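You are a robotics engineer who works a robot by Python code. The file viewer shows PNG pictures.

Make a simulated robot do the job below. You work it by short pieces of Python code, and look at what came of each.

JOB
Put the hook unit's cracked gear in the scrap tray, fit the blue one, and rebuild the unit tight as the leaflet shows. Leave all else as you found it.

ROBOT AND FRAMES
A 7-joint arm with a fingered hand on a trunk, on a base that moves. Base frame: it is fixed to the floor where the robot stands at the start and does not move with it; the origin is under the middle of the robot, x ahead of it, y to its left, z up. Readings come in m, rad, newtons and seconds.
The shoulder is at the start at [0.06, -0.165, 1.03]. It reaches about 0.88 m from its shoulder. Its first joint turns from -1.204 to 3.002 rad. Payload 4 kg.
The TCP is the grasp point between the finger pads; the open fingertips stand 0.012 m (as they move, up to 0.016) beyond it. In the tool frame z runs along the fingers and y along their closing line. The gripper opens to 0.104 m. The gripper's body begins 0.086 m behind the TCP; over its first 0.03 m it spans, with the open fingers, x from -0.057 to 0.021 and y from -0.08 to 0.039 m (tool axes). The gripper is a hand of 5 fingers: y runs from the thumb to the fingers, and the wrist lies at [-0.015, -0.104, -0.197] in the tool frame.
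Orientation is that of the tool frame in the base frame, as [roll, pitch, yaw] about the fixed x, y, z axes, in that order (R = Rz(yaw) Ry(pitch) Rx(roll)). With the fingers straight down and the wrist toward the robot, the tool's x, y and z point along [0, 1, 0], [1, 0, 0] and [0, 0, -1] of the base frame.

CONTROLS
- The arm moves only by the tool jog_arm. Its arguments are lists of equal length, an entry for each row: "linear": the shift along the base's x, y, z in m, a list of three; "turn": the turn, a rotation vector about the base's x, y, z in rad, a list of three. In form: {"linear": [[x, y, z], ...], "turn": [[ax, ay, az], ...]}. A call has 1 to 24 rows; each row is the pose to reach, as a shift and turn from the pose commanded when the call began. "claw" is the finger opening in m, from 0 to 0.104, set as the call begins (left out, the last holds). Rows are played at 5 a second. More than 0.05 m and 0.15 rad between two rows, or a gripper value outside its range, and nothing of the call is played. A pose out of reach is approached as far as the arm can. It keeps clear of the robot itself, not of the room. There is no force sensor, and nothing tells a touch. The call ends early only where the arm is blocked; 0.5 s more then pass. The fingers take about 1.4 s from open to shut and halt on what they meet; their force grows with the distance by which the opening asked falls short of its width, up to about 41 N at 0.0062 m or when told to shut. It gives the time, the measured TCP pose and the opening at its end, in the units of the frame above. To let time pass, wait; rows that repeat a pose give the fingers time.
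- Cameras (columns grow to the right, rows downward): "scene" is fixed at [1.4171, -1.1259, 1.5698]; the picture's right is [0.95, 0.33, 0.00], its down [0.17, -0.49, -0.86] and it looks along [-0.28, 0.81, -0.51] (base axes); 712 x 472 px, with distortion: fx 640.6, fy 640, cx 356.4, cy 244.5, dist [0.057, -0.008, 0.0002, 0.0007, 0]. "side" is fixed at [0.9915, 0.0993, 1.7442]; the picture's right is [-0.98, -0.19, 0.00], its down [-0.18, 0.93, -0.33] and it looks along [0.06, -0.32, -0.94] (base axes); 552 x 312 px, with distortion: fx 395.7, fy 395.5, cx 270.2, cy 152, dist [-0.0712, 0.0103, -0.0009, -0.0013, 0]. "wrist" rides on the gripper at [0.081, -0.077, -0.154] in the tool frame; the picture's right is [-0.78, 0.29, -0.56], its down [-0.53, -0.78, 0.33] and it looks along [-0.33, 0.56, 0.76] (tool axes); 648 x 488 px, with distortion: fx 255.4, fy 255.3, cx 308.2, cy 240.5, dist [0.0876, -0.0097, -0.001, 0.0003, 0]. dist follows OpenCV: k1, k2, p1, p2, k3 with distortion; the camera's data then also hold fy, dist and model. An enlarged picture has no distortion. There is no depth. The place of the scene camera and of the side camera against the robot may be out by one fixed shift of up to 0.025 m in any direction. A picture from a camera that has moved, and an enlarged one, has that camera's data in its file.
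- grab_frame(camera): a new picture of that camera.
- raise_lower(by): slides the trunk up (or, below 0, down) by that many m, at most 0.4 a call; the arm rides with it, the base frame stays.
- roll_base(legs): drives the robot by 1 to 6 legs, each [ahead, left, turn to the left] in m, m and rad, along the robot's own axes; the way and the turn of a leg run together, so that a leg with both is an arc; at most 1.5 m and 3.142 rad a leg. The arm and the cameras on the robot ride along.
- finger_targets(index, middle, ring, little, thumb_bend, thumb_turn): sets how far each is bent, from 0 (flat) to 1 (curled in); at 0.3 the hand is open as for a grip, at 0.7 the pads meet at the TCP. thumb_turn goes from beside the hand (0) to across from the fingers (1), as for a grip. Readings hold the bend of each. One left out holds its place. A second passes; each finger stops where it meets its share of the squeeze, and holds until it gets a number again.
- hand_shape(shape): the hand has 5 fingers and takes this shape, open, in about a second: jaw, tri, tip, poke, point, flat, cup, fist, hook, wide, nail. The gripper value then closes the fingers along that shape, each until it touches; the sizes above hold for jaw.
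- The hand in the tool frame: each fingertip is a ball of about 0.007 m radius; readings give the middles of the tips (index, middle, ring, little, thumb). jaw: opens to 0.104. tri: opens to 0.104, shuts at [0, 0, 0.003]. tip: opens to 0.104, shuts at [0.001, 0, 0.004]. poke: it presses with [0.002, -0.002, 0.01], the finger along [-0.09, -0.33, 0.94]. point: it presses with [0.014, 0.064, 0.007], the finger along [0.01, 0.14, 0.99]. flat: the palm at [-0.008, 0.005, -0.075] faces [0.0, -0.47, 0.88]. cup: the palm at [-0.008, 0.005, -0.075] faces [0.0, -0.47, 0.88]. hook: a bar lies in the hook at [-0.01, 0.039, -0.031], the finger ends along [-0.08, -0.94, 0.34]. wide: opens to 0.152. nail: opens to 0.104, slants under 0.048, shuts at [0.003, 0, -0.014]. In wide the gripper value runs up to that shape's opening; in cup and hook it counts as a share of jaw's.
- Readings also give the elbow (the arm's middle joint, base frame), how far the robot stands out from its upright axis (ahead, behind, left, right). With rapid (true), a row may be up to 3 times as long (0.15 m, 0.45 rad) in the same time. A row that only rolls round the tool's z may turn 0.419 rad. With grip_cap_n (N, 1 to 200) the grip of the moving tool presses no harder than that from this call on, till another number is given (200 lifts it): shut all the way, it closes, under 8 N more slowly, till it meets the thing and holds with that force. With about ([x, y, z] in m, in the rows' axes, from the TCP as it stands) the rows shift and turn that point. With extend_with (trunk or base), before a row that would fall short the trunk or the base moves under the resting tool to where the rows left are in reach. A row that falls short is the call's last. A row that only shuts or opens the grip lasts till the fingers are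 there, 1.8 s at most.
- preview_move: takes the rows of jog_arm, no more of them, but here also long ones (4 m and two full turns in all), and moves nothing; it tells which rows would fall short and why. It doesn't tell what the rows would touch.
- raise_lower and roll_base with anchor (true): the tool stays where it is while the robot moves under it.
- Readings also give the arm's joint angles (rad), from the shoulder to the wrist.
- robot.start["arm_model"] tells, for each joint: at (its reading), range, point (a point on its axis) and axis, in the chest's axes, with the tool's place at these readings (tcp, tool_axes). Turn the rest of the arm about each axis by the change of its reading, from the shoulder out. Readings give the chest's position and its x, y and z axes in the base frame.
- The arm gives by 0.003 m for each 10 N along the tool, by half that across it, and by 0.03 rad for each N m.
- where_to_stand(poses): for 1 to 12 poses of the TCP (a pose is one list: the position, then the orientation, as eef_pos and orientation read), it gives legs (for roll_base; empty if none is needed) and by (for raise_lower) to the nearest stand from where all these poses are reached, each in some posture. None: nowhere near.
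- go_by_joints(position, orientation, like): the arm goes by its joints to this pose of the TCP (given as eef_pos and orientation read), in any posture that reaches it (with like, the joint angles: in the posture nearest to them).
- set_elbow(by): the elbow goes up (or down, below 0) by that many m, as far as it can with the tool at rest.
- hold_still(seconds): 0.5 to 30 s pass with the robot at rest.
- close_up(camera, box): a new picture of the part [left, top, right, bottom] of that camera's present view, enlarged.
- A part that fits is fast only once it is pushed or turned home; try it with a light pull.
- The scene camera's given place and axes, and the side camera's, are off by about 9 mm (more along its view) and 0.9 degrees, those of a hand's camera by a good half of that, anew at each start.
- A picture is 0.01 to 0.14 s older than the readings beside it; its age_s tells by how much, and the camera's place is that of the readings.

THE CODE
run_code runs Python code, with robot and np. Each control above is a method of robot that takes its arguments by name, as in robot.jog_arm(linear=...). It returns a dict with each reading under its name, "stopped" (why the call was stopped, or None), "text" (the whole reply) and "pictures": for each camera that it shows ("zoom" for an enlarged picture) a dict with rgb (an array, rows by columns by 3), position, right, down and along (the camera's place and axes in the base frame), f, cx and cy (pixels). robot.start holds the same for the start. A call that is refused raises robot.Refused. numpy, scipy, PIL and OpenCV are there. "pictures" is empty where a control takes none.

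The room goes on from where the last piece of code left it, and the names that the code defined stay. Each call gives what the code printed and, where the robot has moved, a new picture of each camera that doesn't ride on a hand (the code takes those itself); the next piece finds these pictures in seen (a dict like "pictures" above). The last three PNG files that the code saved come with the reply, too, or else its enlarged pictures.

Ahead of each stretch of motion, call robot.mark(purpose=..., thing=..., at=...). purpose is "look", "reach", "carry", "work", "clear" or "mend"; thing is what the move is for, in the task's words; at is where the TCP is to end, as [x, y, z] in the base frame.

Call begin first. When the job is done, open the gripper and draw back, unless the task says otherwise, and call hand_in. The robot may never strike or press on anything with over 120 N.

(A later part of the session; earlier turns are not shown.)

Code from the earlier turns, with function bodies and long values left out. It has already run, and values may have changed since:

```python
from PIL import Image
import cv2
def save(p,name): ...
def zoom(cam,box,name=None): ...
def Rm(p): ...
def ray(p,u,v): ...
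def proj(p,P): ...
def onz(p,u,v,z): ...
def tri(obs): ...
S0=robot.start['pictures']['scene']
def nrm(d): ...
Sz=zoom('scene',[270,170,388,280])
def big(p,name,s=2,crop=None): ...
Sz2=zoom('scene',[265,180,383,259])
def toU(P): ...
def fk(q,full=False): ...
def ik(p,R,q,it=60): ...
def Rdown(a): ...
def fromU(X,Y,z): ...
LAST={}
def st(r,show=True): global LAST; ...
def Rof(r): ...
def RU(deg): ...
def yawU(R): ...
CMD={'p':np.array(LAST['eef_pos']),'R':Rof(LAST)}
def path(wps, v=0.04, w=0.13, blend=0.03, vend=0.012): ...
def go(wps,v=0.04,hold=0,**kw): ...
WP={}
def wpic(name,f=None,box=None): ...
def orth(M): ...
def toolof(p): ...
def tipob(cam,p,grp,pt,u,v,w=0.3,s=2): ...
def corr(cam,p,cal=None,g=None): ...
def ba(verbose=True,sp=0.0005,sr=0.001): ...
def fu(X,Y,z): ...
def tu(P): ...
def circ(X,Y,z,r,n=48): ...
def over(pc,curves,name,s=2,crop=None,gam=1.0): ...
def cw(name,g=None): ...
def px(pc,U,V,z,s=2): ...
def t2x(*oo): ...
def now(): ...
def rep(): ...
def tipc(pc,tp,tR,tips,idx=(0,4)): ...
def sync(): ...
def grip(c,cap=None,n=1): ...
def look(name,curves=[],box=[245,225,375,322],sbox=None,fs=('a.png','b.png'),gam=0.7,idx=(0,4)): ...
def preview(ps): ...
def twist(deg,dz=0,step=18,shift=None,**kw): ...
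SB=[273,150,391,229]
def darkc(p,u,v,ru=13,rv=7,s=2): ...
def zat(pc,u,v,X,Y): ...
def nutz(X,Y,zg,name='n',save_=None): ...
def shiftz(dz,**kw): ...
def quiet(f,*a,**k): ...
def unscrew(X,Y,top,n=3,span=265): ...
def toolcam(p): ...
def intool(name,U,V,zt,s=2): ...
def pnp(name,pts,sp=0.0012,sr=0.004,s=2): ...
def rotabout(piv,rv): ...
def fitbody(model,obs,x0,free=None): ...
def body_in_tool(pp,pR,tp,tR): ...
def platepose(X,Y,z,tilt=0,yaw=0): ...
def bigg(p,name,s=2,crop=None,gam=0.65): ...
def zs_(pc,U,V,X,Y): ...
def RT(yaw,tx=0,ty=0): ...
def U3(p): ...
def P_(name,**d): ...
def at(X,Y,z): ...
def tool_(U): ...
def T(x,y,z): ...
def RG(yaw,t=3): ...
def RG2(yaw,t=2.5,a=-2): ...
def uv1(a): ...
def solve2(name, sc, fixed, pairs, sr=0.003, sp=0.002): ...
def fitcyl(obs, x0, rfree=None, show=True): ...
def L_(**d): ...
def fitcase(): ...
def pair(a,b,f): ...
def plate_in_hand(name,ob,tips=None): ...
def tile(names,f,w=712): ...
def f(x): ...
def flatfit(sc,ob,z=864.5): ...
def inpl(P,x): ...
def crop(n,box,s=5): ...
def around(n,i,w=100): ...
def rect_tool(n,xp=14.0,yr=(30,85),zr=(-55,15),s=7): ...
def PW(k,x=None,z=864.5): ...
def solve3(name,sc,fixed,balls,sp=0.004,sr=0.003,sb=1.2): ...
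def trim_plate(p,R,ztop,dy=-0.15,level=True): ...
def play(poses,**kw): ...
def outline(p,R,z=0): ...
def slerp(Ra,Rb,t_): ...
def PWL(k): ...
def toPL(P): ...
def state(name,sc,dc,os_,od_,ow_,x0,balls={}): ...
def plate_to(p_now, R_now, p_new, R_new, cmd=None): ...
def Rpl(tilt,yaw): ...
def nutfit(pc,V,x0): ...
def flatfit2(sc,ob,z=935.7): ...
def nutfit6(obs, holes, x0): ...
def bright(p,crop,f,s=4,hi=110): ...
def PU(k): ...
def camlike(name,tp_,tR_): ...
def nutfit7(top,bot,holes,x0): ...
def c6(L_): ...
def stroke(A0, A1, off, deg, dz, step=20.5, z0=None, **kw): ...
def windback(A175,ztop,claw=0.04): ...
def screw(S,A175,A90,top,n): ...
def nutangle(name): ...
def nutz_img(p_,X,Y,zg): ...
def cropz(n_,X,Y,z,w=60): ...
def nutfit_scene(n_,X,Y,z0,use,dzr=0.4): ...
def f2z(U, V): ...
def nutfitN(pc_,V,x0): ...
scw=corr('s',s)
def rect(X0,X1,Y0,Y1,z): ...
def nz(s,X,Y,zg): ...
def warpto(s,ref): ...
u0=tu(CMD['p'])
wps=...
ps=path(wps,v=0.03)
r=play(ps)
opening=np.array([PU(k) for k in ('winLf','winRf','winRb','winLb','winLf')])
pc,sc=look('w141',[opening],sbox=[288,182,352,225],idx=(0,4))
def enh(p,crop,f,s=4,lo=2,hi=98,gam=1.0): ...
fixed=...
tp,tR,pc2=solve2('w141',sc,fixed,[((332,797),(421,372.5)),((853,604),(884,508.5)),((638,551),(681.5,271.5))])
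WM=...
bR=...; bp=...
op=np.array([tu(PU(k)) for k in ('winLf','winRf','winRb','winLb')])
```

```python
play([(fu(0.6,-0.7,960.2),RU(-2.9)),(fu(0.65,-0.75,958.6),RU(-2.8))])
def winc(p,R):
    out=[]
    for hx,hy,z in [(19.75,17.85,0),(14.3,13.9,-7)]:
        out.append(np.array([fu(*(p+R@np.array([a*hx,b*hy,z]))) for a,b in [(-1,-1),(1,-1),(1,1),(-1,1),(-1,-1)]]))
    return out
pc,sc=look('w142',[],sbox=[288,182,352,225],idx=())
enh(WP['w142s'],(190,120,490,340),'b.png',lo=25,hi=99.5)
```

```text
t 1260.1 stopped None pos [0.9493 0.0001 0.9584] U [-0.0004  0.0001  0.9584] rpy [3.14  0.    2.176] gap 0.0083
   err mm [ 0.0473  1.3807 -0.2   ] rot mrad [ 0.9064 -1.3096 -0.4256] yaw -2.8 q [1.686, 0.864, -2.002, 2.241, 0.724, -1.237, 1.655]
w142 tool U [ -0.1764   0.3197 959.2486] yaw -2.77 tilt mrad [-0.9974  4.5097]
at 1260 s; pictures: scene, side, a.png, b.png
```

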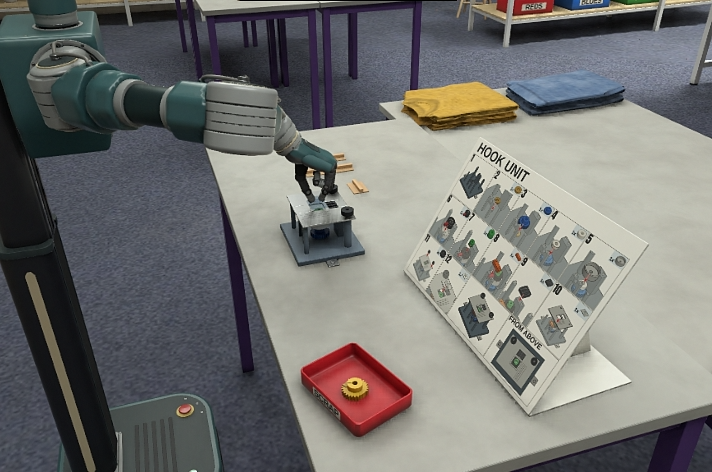

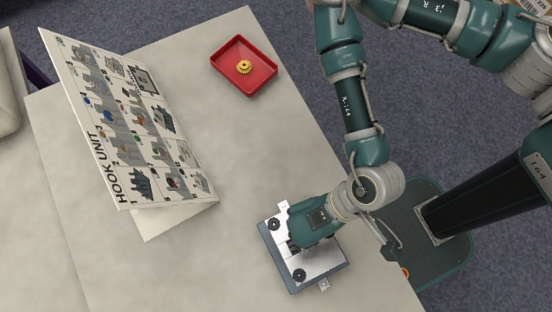

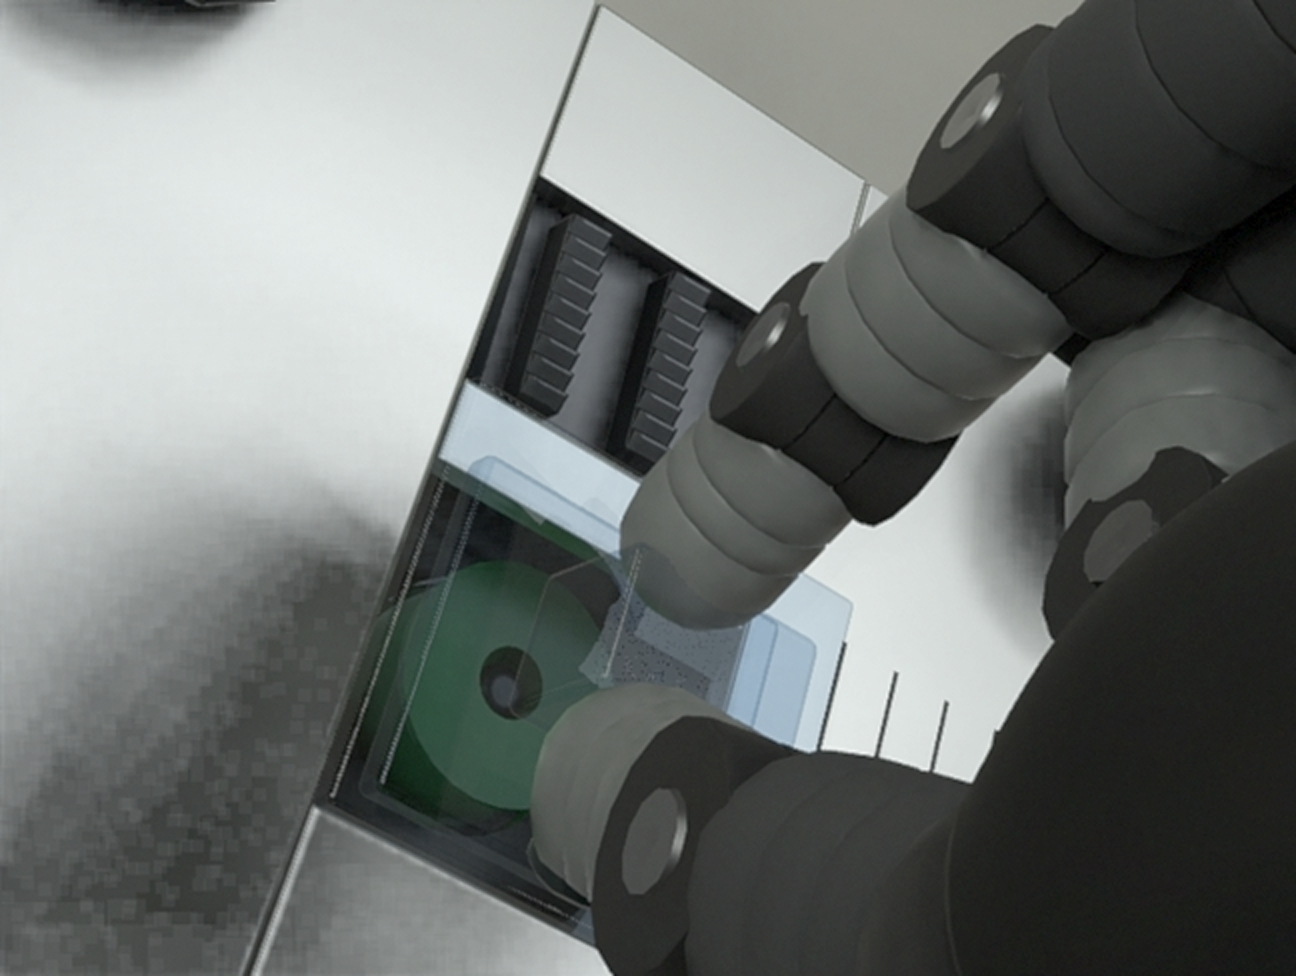

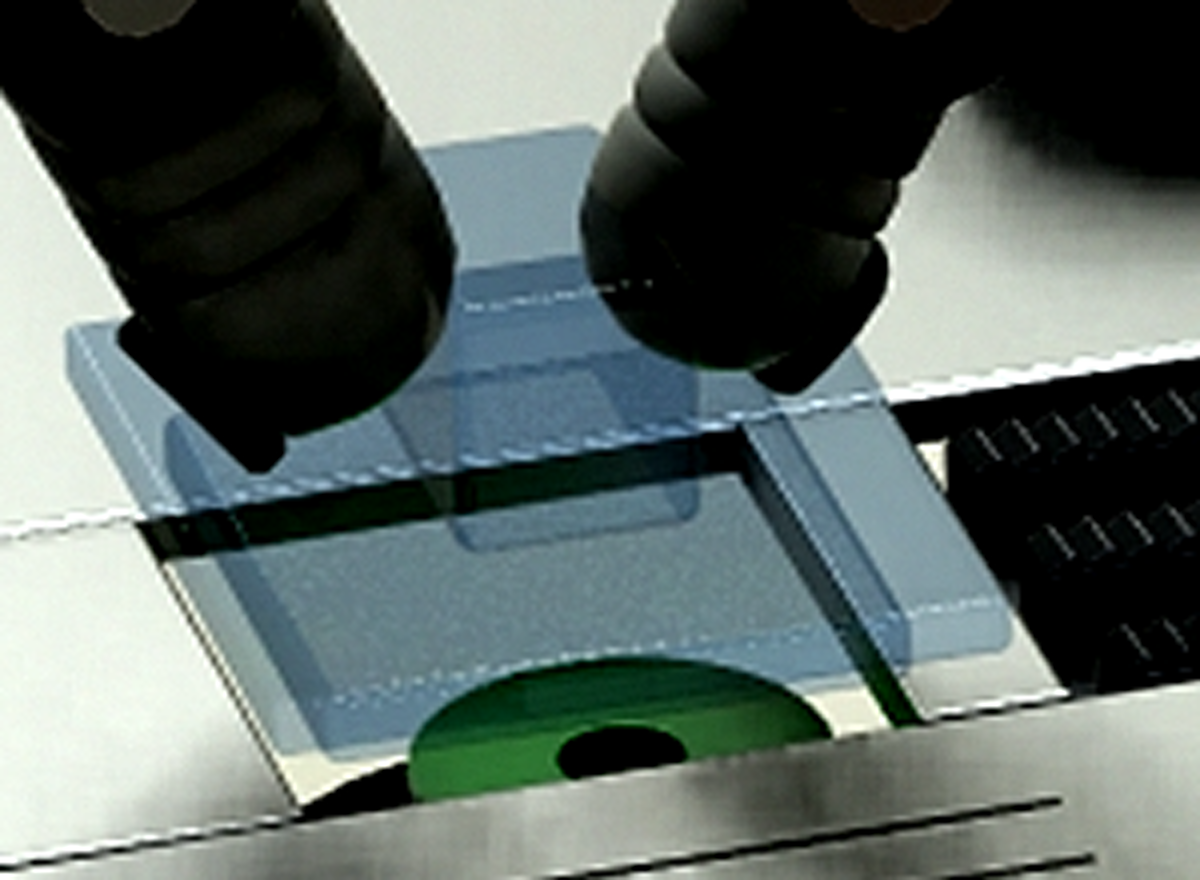

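```python
def e2(x,y): return ((190+x/4)*2,(120+y/4)*2)
fixed=[(PU('sLb'),(599,5)),(PU('sRb'),(865,182)),(PU('slotLb'),(540,176)),(PU('slotLf'),(467,380)),(PU('winLb'),(441,458)),(PU('winLf'),(317,805))]
tp,tR,pc2=solve2('w142',sc,fixed,[((332,797),e2(68,327)),((853,604),e2(1004,597)),((638,551),e2(592,123))])
bp,bR=fitbody(WM,[(pc2,{'mp':(476,379),'mm':(332,797),'pp':(853,604),'kmp':(638,551),'kmm':(606,677)}),(sc,{'mm':e2(68,327),'pm':e2(273,708),'pp':e2(1004,597),'kmp':e2(592,123),'bpm':e2(330,760),'bpp':e2(912,672)})],[0,-3,944,0,0,0])
print('plug bottom centre',bp+bR@np.array([0,0,-7]))
```

```text
w142 tool [ -0.6409   0.2522 958.5311] vs cmd [-1.2909  1.0022 -0.0689] yaw -3.07 tilt [0.9 2.2] res [-0.3  1.3  1.3  1.2 -0.1 -2.3 -0.7  1.9 -1.1 -0.4  0.2 -0.3  0.4  0.7  2.9]
body pos [  0.1024  -2.8384 944.724 ] rot deg [-0.5389  0.432  -0.2776] rms 1.86 max 4.5
plug bottom centre [  0.0494  -2.9041 937.7245]
at 1260 s; pictures: none, as the robot has not moved
```

```python
play([(fu(0.4,-1.05,956.8),RU(-2.8)),(fu(0.4,-1.05,955.0),RU(-2.8)),(fu(0.4,-1.05,953.4),RU(-2.8)),(fu(0.4,-1.05,952.2),RU(-2.8))])
print(LAST['fingertips'])
pc,sc=look('w143',[],sbox=[288,182,352,225],idx=())
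enh(WP['w143s'],(190,120,490,340),'b.png',lo=25,hi=99.5)
over(sc,winc(np.array([-0.46,-3.3,938.9]),np.eye(3)),'c.png')
```

```text
t 1261.2 stopped None pos [0.9485 0.0002 0.9525] U [-0.001  -0.0004  0.9525] rpy [ 3.14  -0.003  2.176] gap 0.0083
   err mm [-0.3625  1.465   0.3   ] rot mrad [ 3.3732  0.3977 -0.428 ] yaw -2.8 q [1.67, 0.86, -2.005, 2.236, 0.707, -1.234, 1.662]
[[0.001, 0.0082, 0.0037], [-0.009, -0.0021, -0.0579], [-0.0249, -0.0047, -0.0649], [-0.0363, -0.0058, -0.0699], [0.0007, -0.015, 0.0017]]
w143 tool U [ -0.5225  -1.965  952.8497] yaw -2.68 tilt mrad [-2.5937  3.6326]
at 1261 s; pictures: scene, side, a.png, b.png, c.png
```

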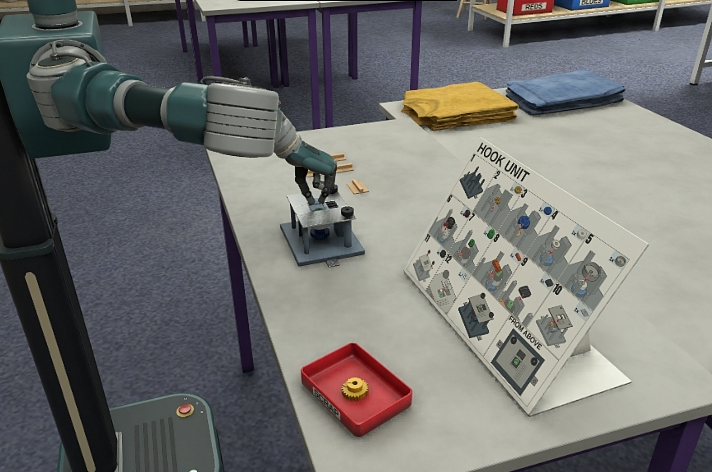

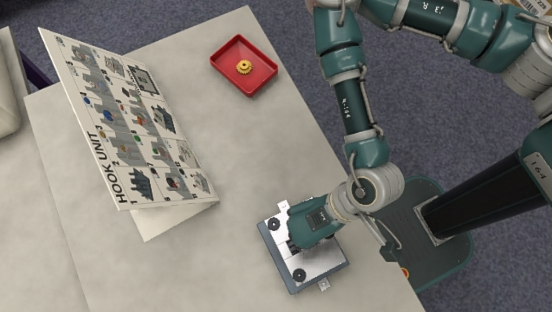

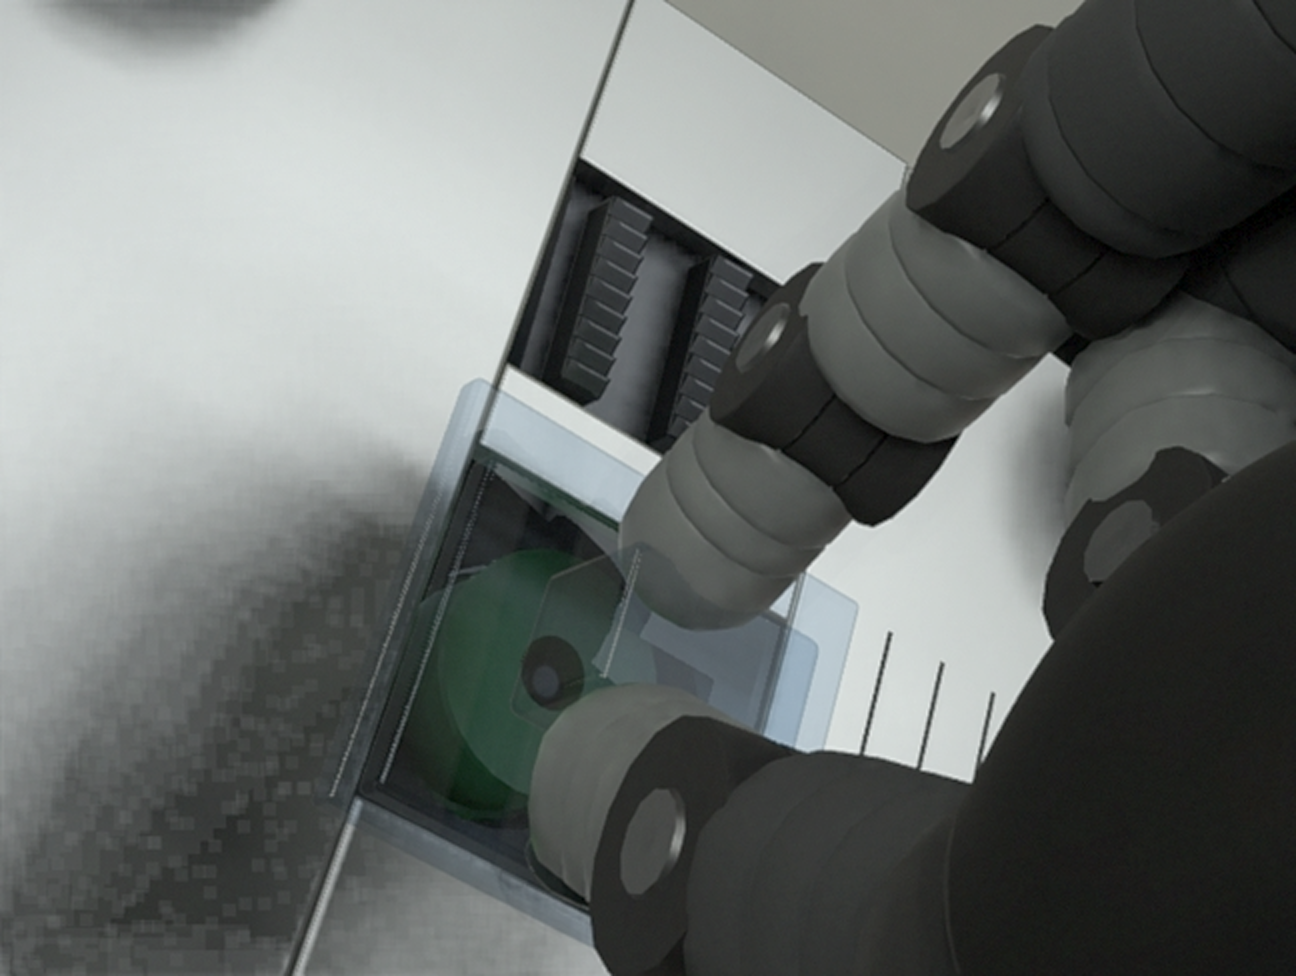

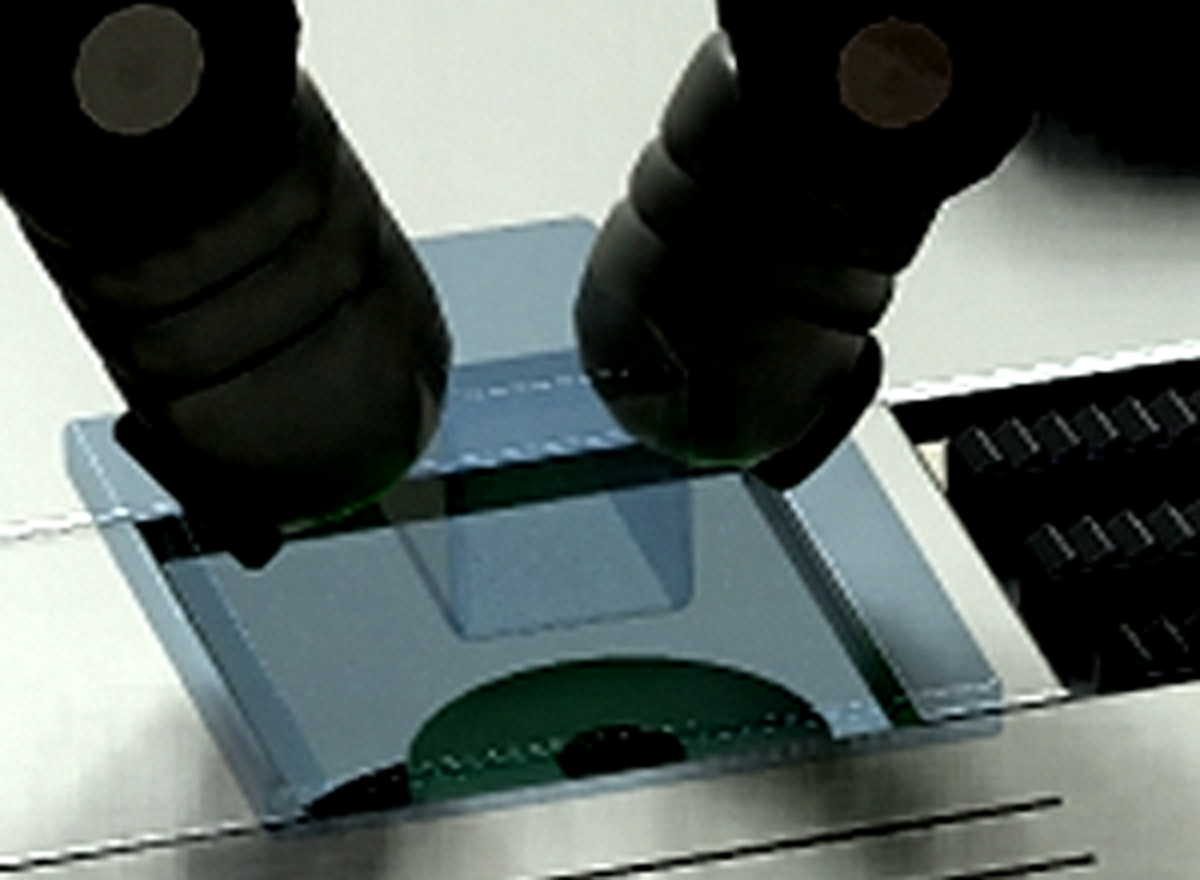

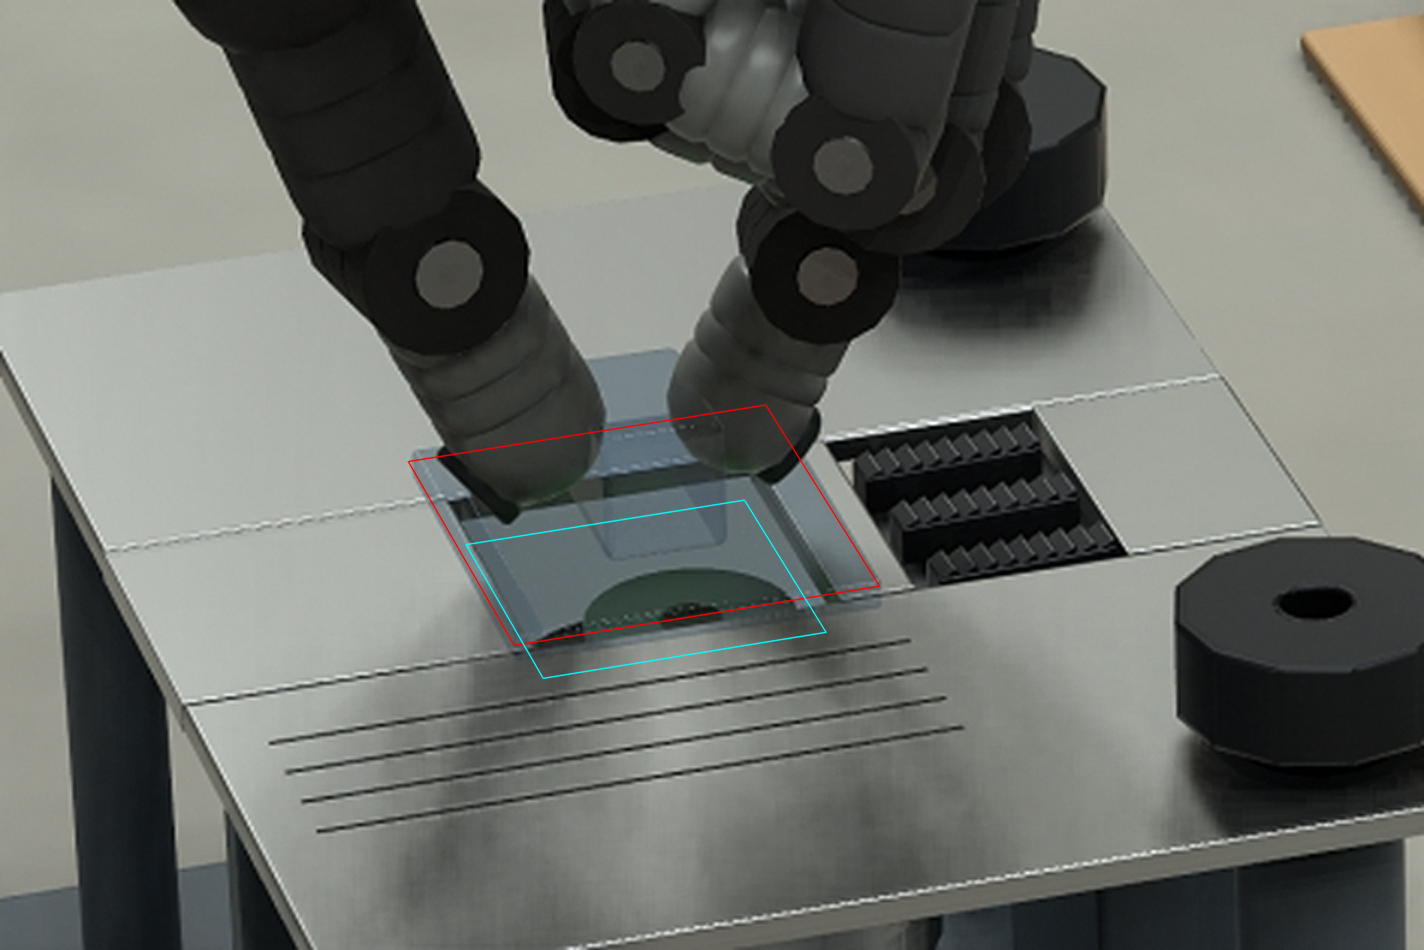

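```python
fixed=[(PU('sRb'),(906,164)),(PU('slotLb'),(580,157)),(PU('slotLf'),(508,363)),(PU('winLb'),(482,442)),(PU('winLf'),(359,797))]
tp,tR,pc2=solve2('w143',sc,fixed,[((332,797),e2(69,421)),((857,604),e2(999,682)),((638,548),e2(583,215))])
bp,bR=fitbody(WM,[(pc2,{'mp':(478,378),'mm':(332,797),'pp':(857,604),'kmp':(638,548),'kmm':(606,677)}),(sc,{'mm':e2(69,421),'pm':e2(268,790),'pp':e2(999,682),'kmp':e2(583,215)})],[0,-3,940,0,0,0])
ref={'rgb':warpto(Sz2,WP['w143s'])}
enh(ref,(190,120,490,340),'a.png',lo=5,hi=99.5)
```

```text
w143 tool [ -1.1593   0.0862 952.9491] vs cmd [-1.5593  1.1362  0.7491] yaw -3.08 tilt [-0.5  3.5] res [ 1.7  1.9 -0.4 -2.3 -1.   2.6 -1.1  0.4  0.4 -1.1  0.9  1.2  2. ]
body pos [ -0.4859  -3.1728 939.5194] rot deg [-0.7579 -0.1087 -0.6007] rms 1.37 max 3.4
at 1261 s; pictures: a.png
```

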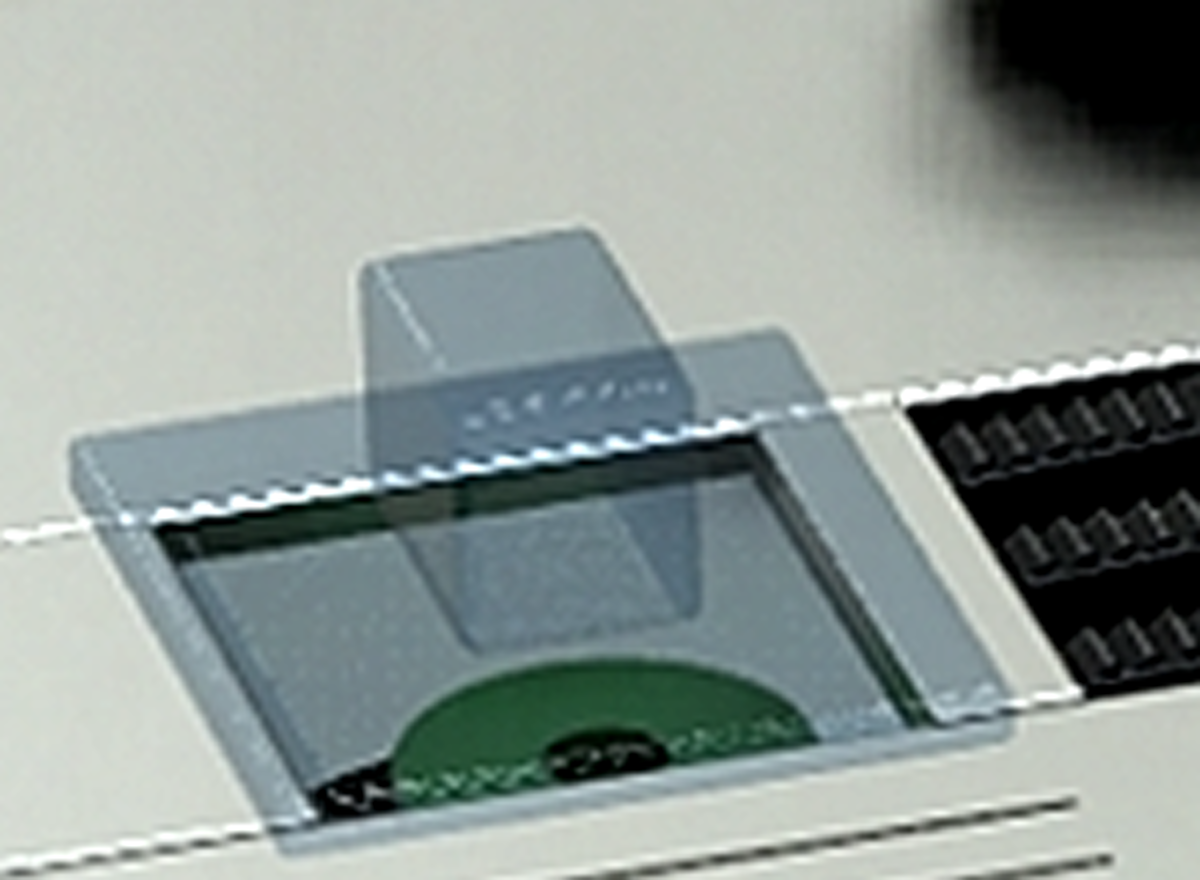

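```python
play([(fu(0.4,-1.05,951.3),RU(-2.6))])
robot.mark(purpose='clear',thing='window',at=[float(a) for a in fu(0.4,-1.05,951.3)])
grip(0.03)
pc,sc=look('w144',[],sbox=[288,182,352,225],idx=())
enh(WP['w144s'],(190,120,490,340),'b.png',lo=15,hi=99.5)
```

```text
t 1261.6 stopped None pos [0.9485 0.0005 0.9523] U [-0.0012 -0.0003  0.9523] rpy [ 3.137 -0.001  2.176] gap 0.0083
   err mm [-0.3625  1.765   1.    ] rot mrad [ 3.4416 -3.2013 -3.9185] yaw -2.8 q [1.669, 0.86, -2.005, 2.236, 0.705, -1.232, 1.662]
t 1263.3 stopped None pos [ 0.9495 -0.0007  0.9499] U [ 0.0003 -0.0002  0.9499] rpy [ 3.141 -0.002  2.174] gap 0.0311
   err mm [ 0.6375  0.565  -1.4   ] rot mrad [ 1.9813  0.6524 -5.9168] yaw -2.9 q [1.667, 0.86, -2.007, 2.236, 0.703, -1.232, 1.662]
   tips [  0.4  22.2   4.1  -8.6  -4.4 -48.6 -25.1  -7.3 -55.5 -37.   -8.2 -62.7   0.3 -23.6   3.2]
w144 tool U [  1.7746  -1.9702 952.6199] yaw -2.76 tilt mrad [-0.5552  2.2643]
at 1263 s; pictures: scene, side, a.png, b.png
```

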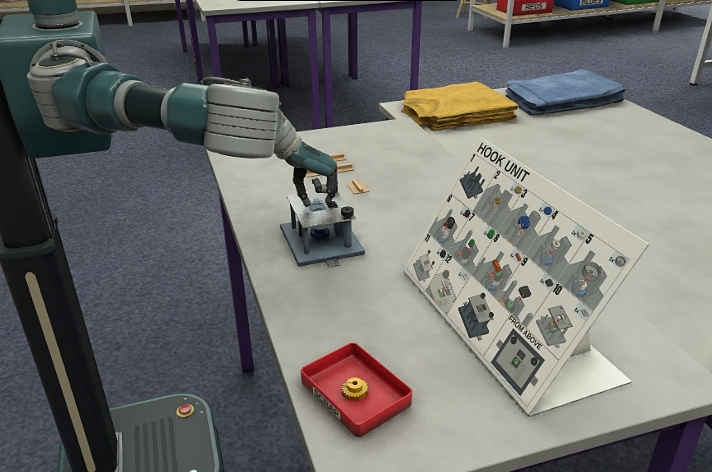

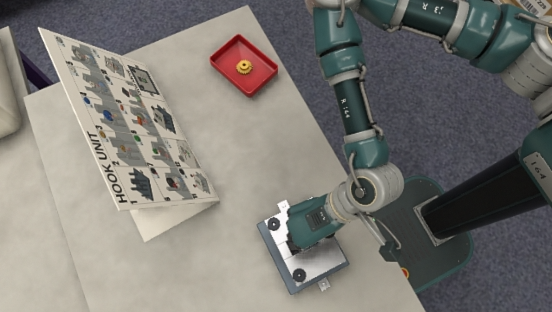

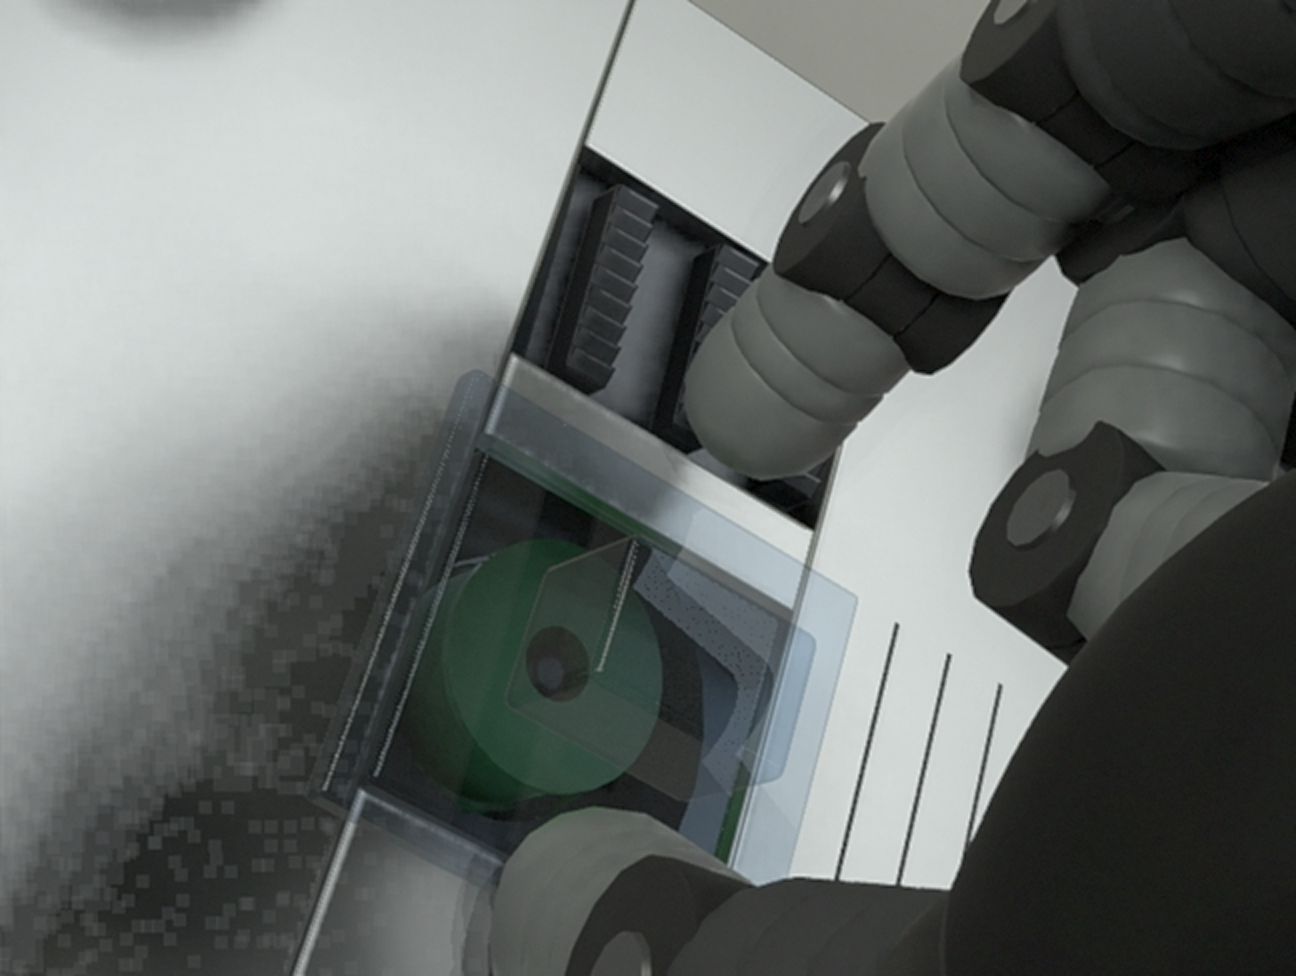

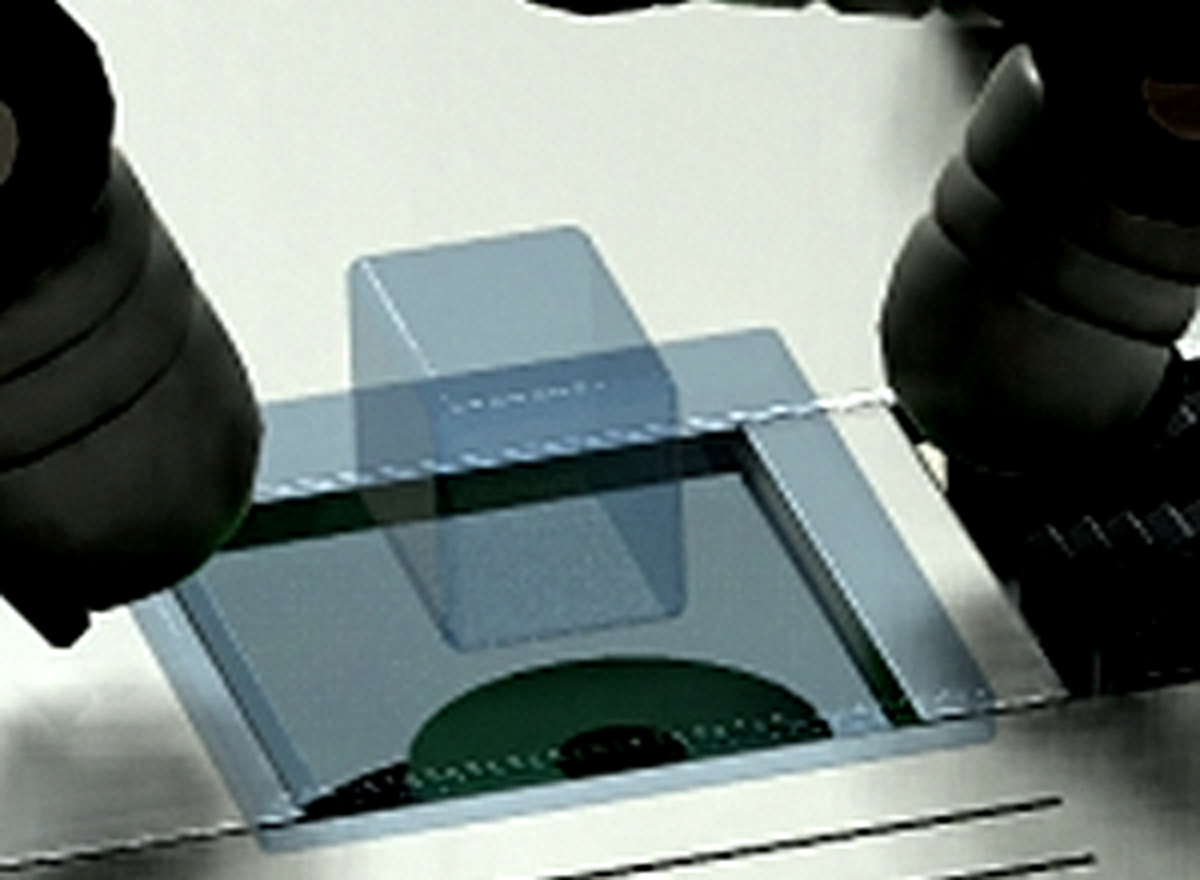

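```python
end=fu(-110,-110,1060)
ps=path([(fu(0.4,-1.05,985),RU(-2.6),0.02),(fu(-20,-22,1015),RU(-2.6)),(end,RU(-2.6))],v=0.035)
for p,R in ps: print(np.round(tu(p),1))
r=preview(ps)
assert 'every row is in reach' in r['text']
robot.mark(purpose='clear',thing='hook unit',at=[float(a) for a in end])
k=[i for i,(p,R) in enumerate(ps) if tu(p)[2]>975][0]+1
play(ps[:k]);r=play(ps[k:],claw=0.09)
s=zoom('scene',[270,172,380,272]);WP['fin_s']=s;over(corr('s',s),[],'a.png',gam=0.8)
d_=zoom('side',[245,190,365,300]);WP['fin_d']=d_;over(corr('d',d_),[],'b.png',gam=0.9)
p=wpic('fin_w',box=[120,60,480,330]);over(cw('fin_w'),[],'c.png',gam=0.8)
```

```text
[  0.4  -1.  962.9]
[  0.4  -1.  981. ]
[ -8.4 -10.1 998. ]
[ -24.7  -26.6 1017.4]
[ -46.   -47.4 1028. ]
[ -66.9  -67.8 1038.4]
[ -87.8  -88.2 1048.9]
[-103.3 -103.4 1056.6]
[-110. -110. 1060.]
every row is in reach
fingertips at the last pose, as now bent (base frame): [[0.813, 0.034, 1.056], [0.797, 0.011, 1.108], [0.803, -0.004, 1.116], [0.809, -0.013, 1.122], [0.776, 0.008, 1.056]]
t 1264.3 stopped None pos [0.949  0.0008 0.9803] U [-0.0012  0.0003  0.9803] rpy [3.14  0.    2.183] gap 0.0311
   err mm [ 0.1375  2.065  -0.6761] rot mrad [ 0.9132 -1.3048  3.0838] yaw -2.4 q [1.751, 0.876, -1.988, 2.262, 0.798, -1.244, 1.621]
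t 1266.0 stopped None pos [0.794  0.0213 1.0594] U [-0.1118 -0.1102  1.0594] rpy [ 3.137 -0.004  2.184] gap 0.0906
   err mm [-1.2194  1.3033 -0.6   ] rot mrad [ 5.9113 -1.466   4.0746] yaw -2.4 q [1.892, 0.482, -1.758, 2.482, 1.131, -1.616, 2.047]
at 1266 s; pictures: scene, side, a.png, b.png, c.png
```

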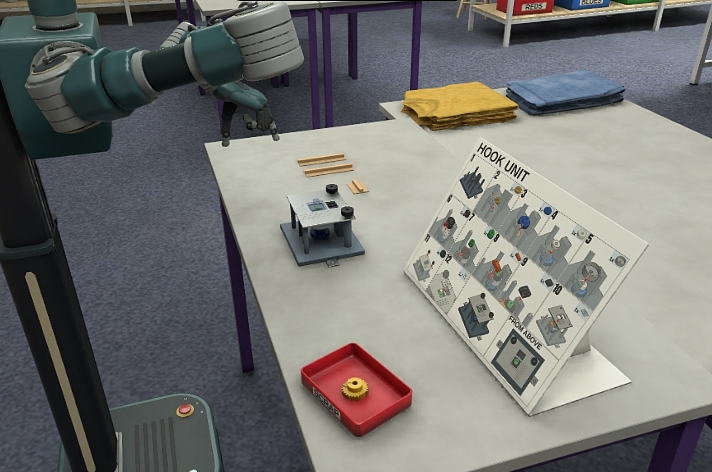

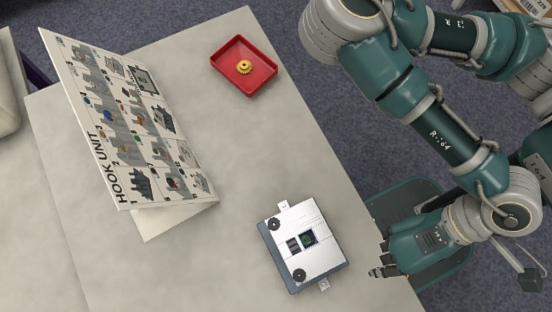

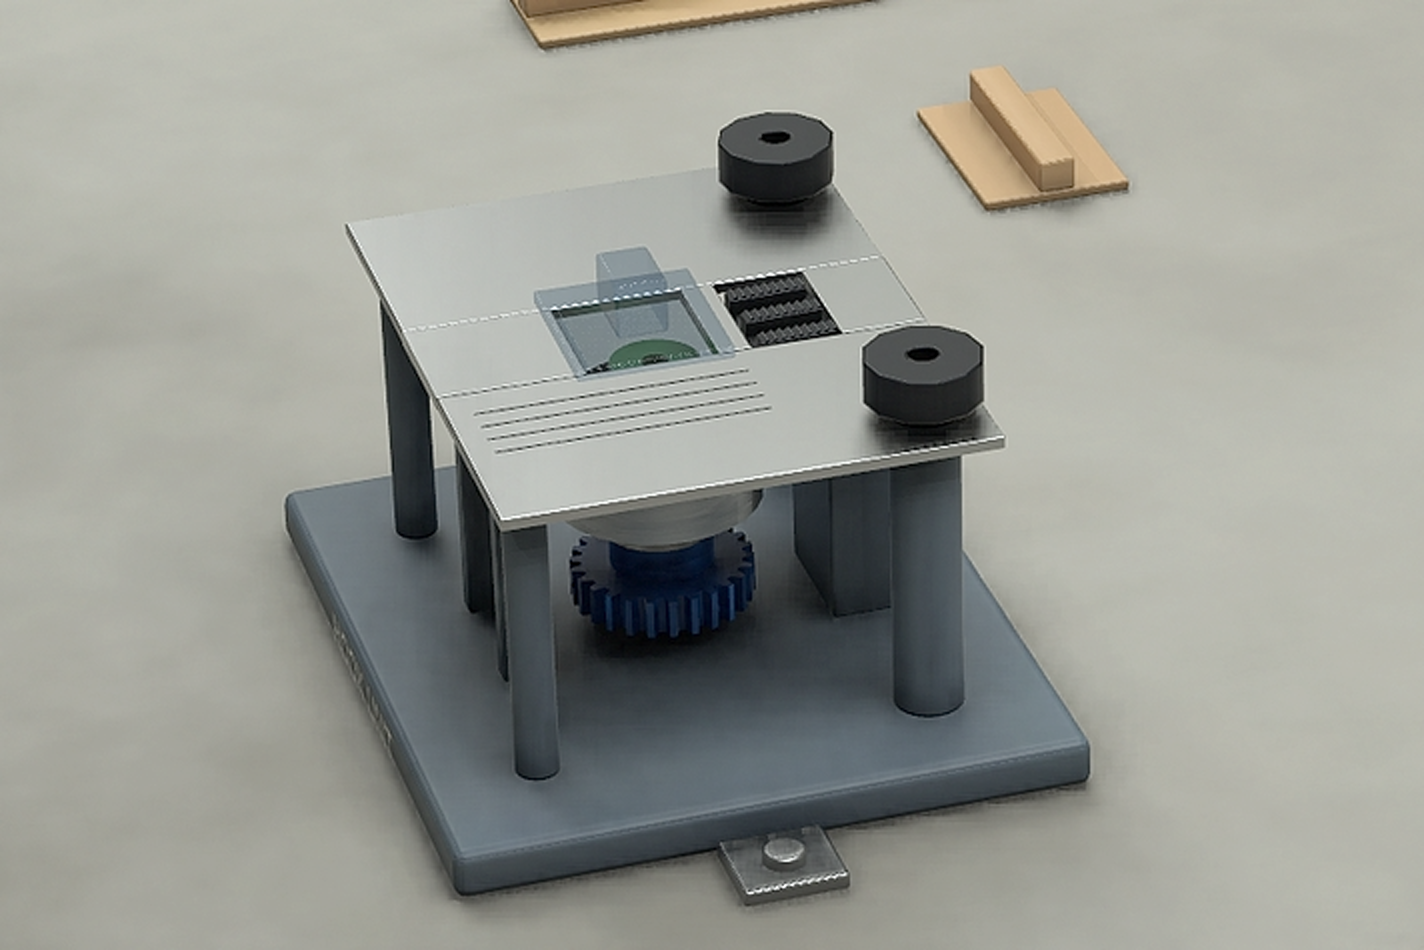

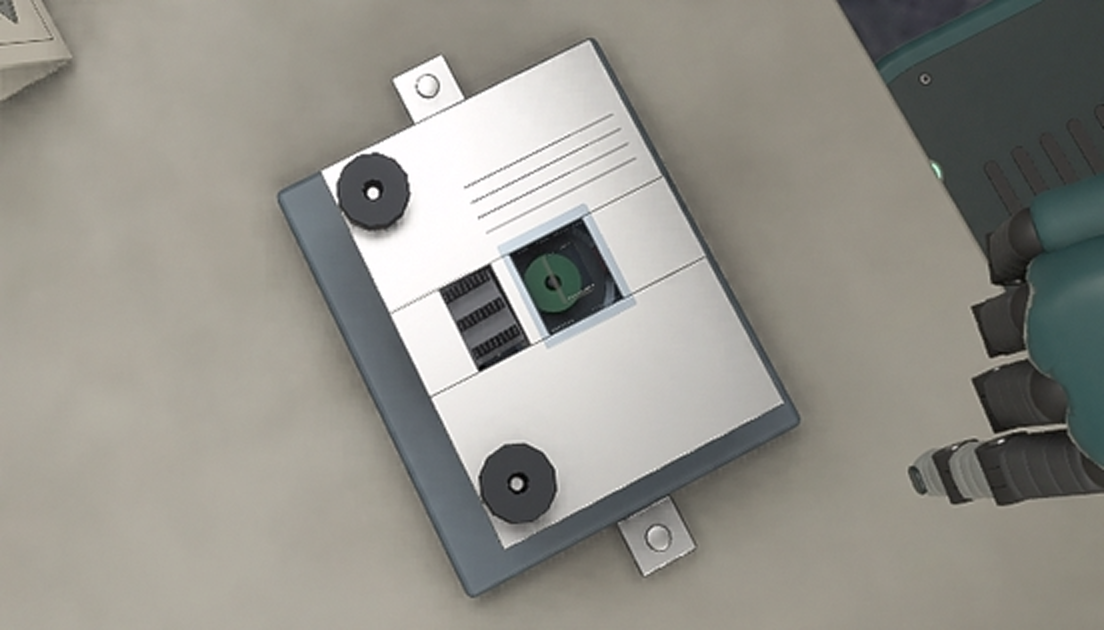

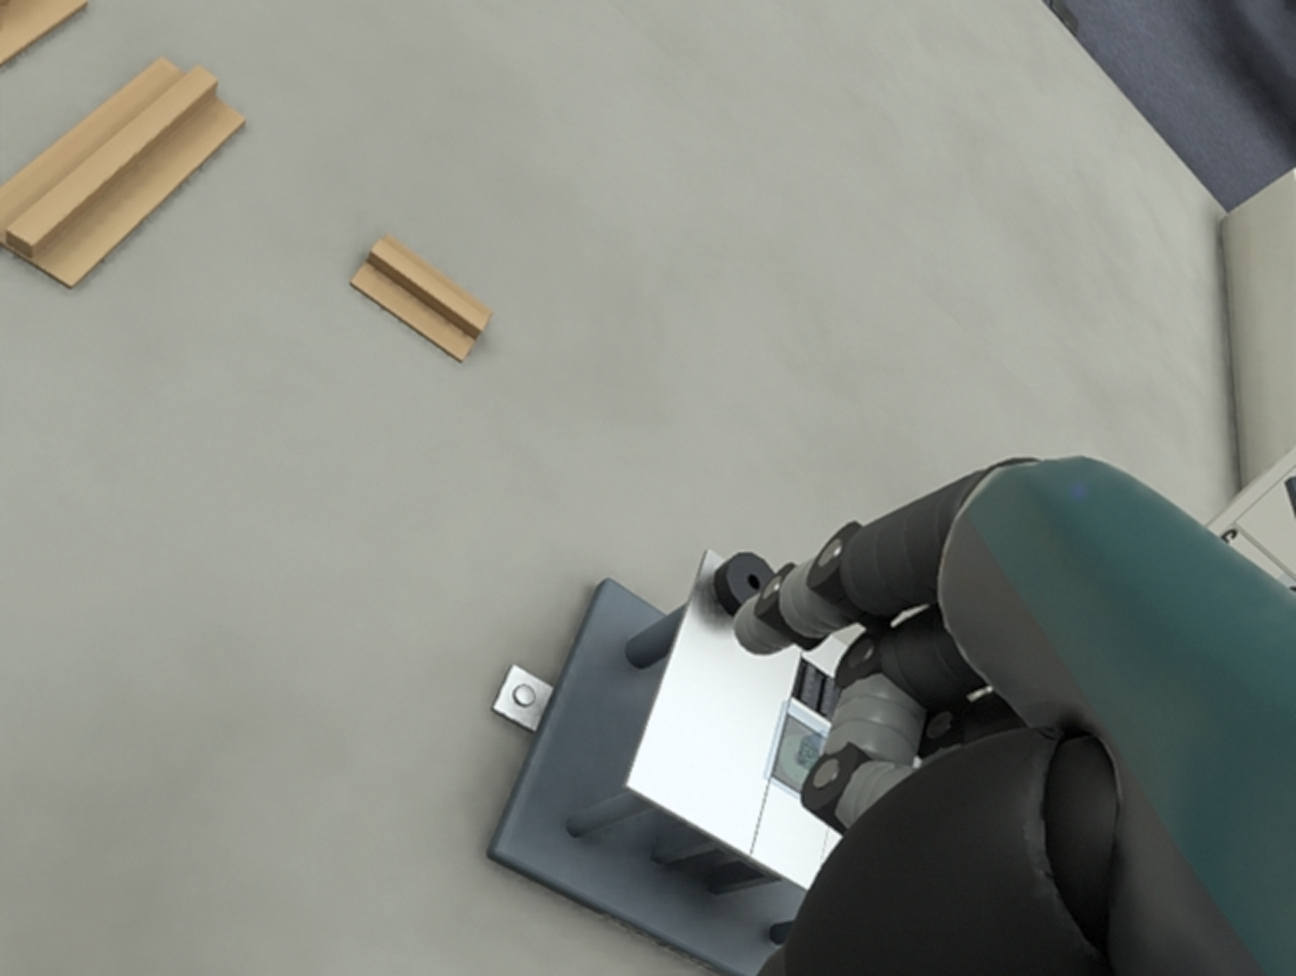

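```python
s=zoom('scene',SB);
for nm,s_ in [('start Sz2',Sz2),('start w4s',WP['w4s']),('now',s)]:
    print(nm,'L',nz(s_,-56.2,46.2,950.2).round(2),'R',nz(s_,55.8,46.2,950.1).round(2))
fin=WP['fin_s']
A_=warpto(Sz,fin);B_=fin['rgb']
im=np.hstack([A_[30:460,120:580],B_[30:460,120:580]]);im=(255*(im/255.)**0.8).astype(np.uint8)
Image.fromarray(cv2.resize(im,None,fx=1.6,fy=1.6,interpolation=cv2.INTER_CUBIC)).save('a.png')
l=zoom('scene',[400,130,660,420]);Image.fromarray(cv2.resize(l['rgb'],None,fx=2,fy=2,interpolation=cv2.INTER_CUBIC)).save('b.png')
now=robot.grab_frame(camera='scene')['pictures']['scene']['rgb']
Image.fromarray(np.vstack([S0['rgb'],now])).save('c.png')
```

```text
start Sz2 L [-56.19  46.23 950.23] R [ 55.81  46.22 950.18]
start w4s L [-55.02  50.35 950.11] R [ 55.82  46.27 950.11]
now L [-56.23  46.09 950.08] R [ 55.76  46.08 949.97]
at 1266 s; pictures: a.png, b.png, c.png
```

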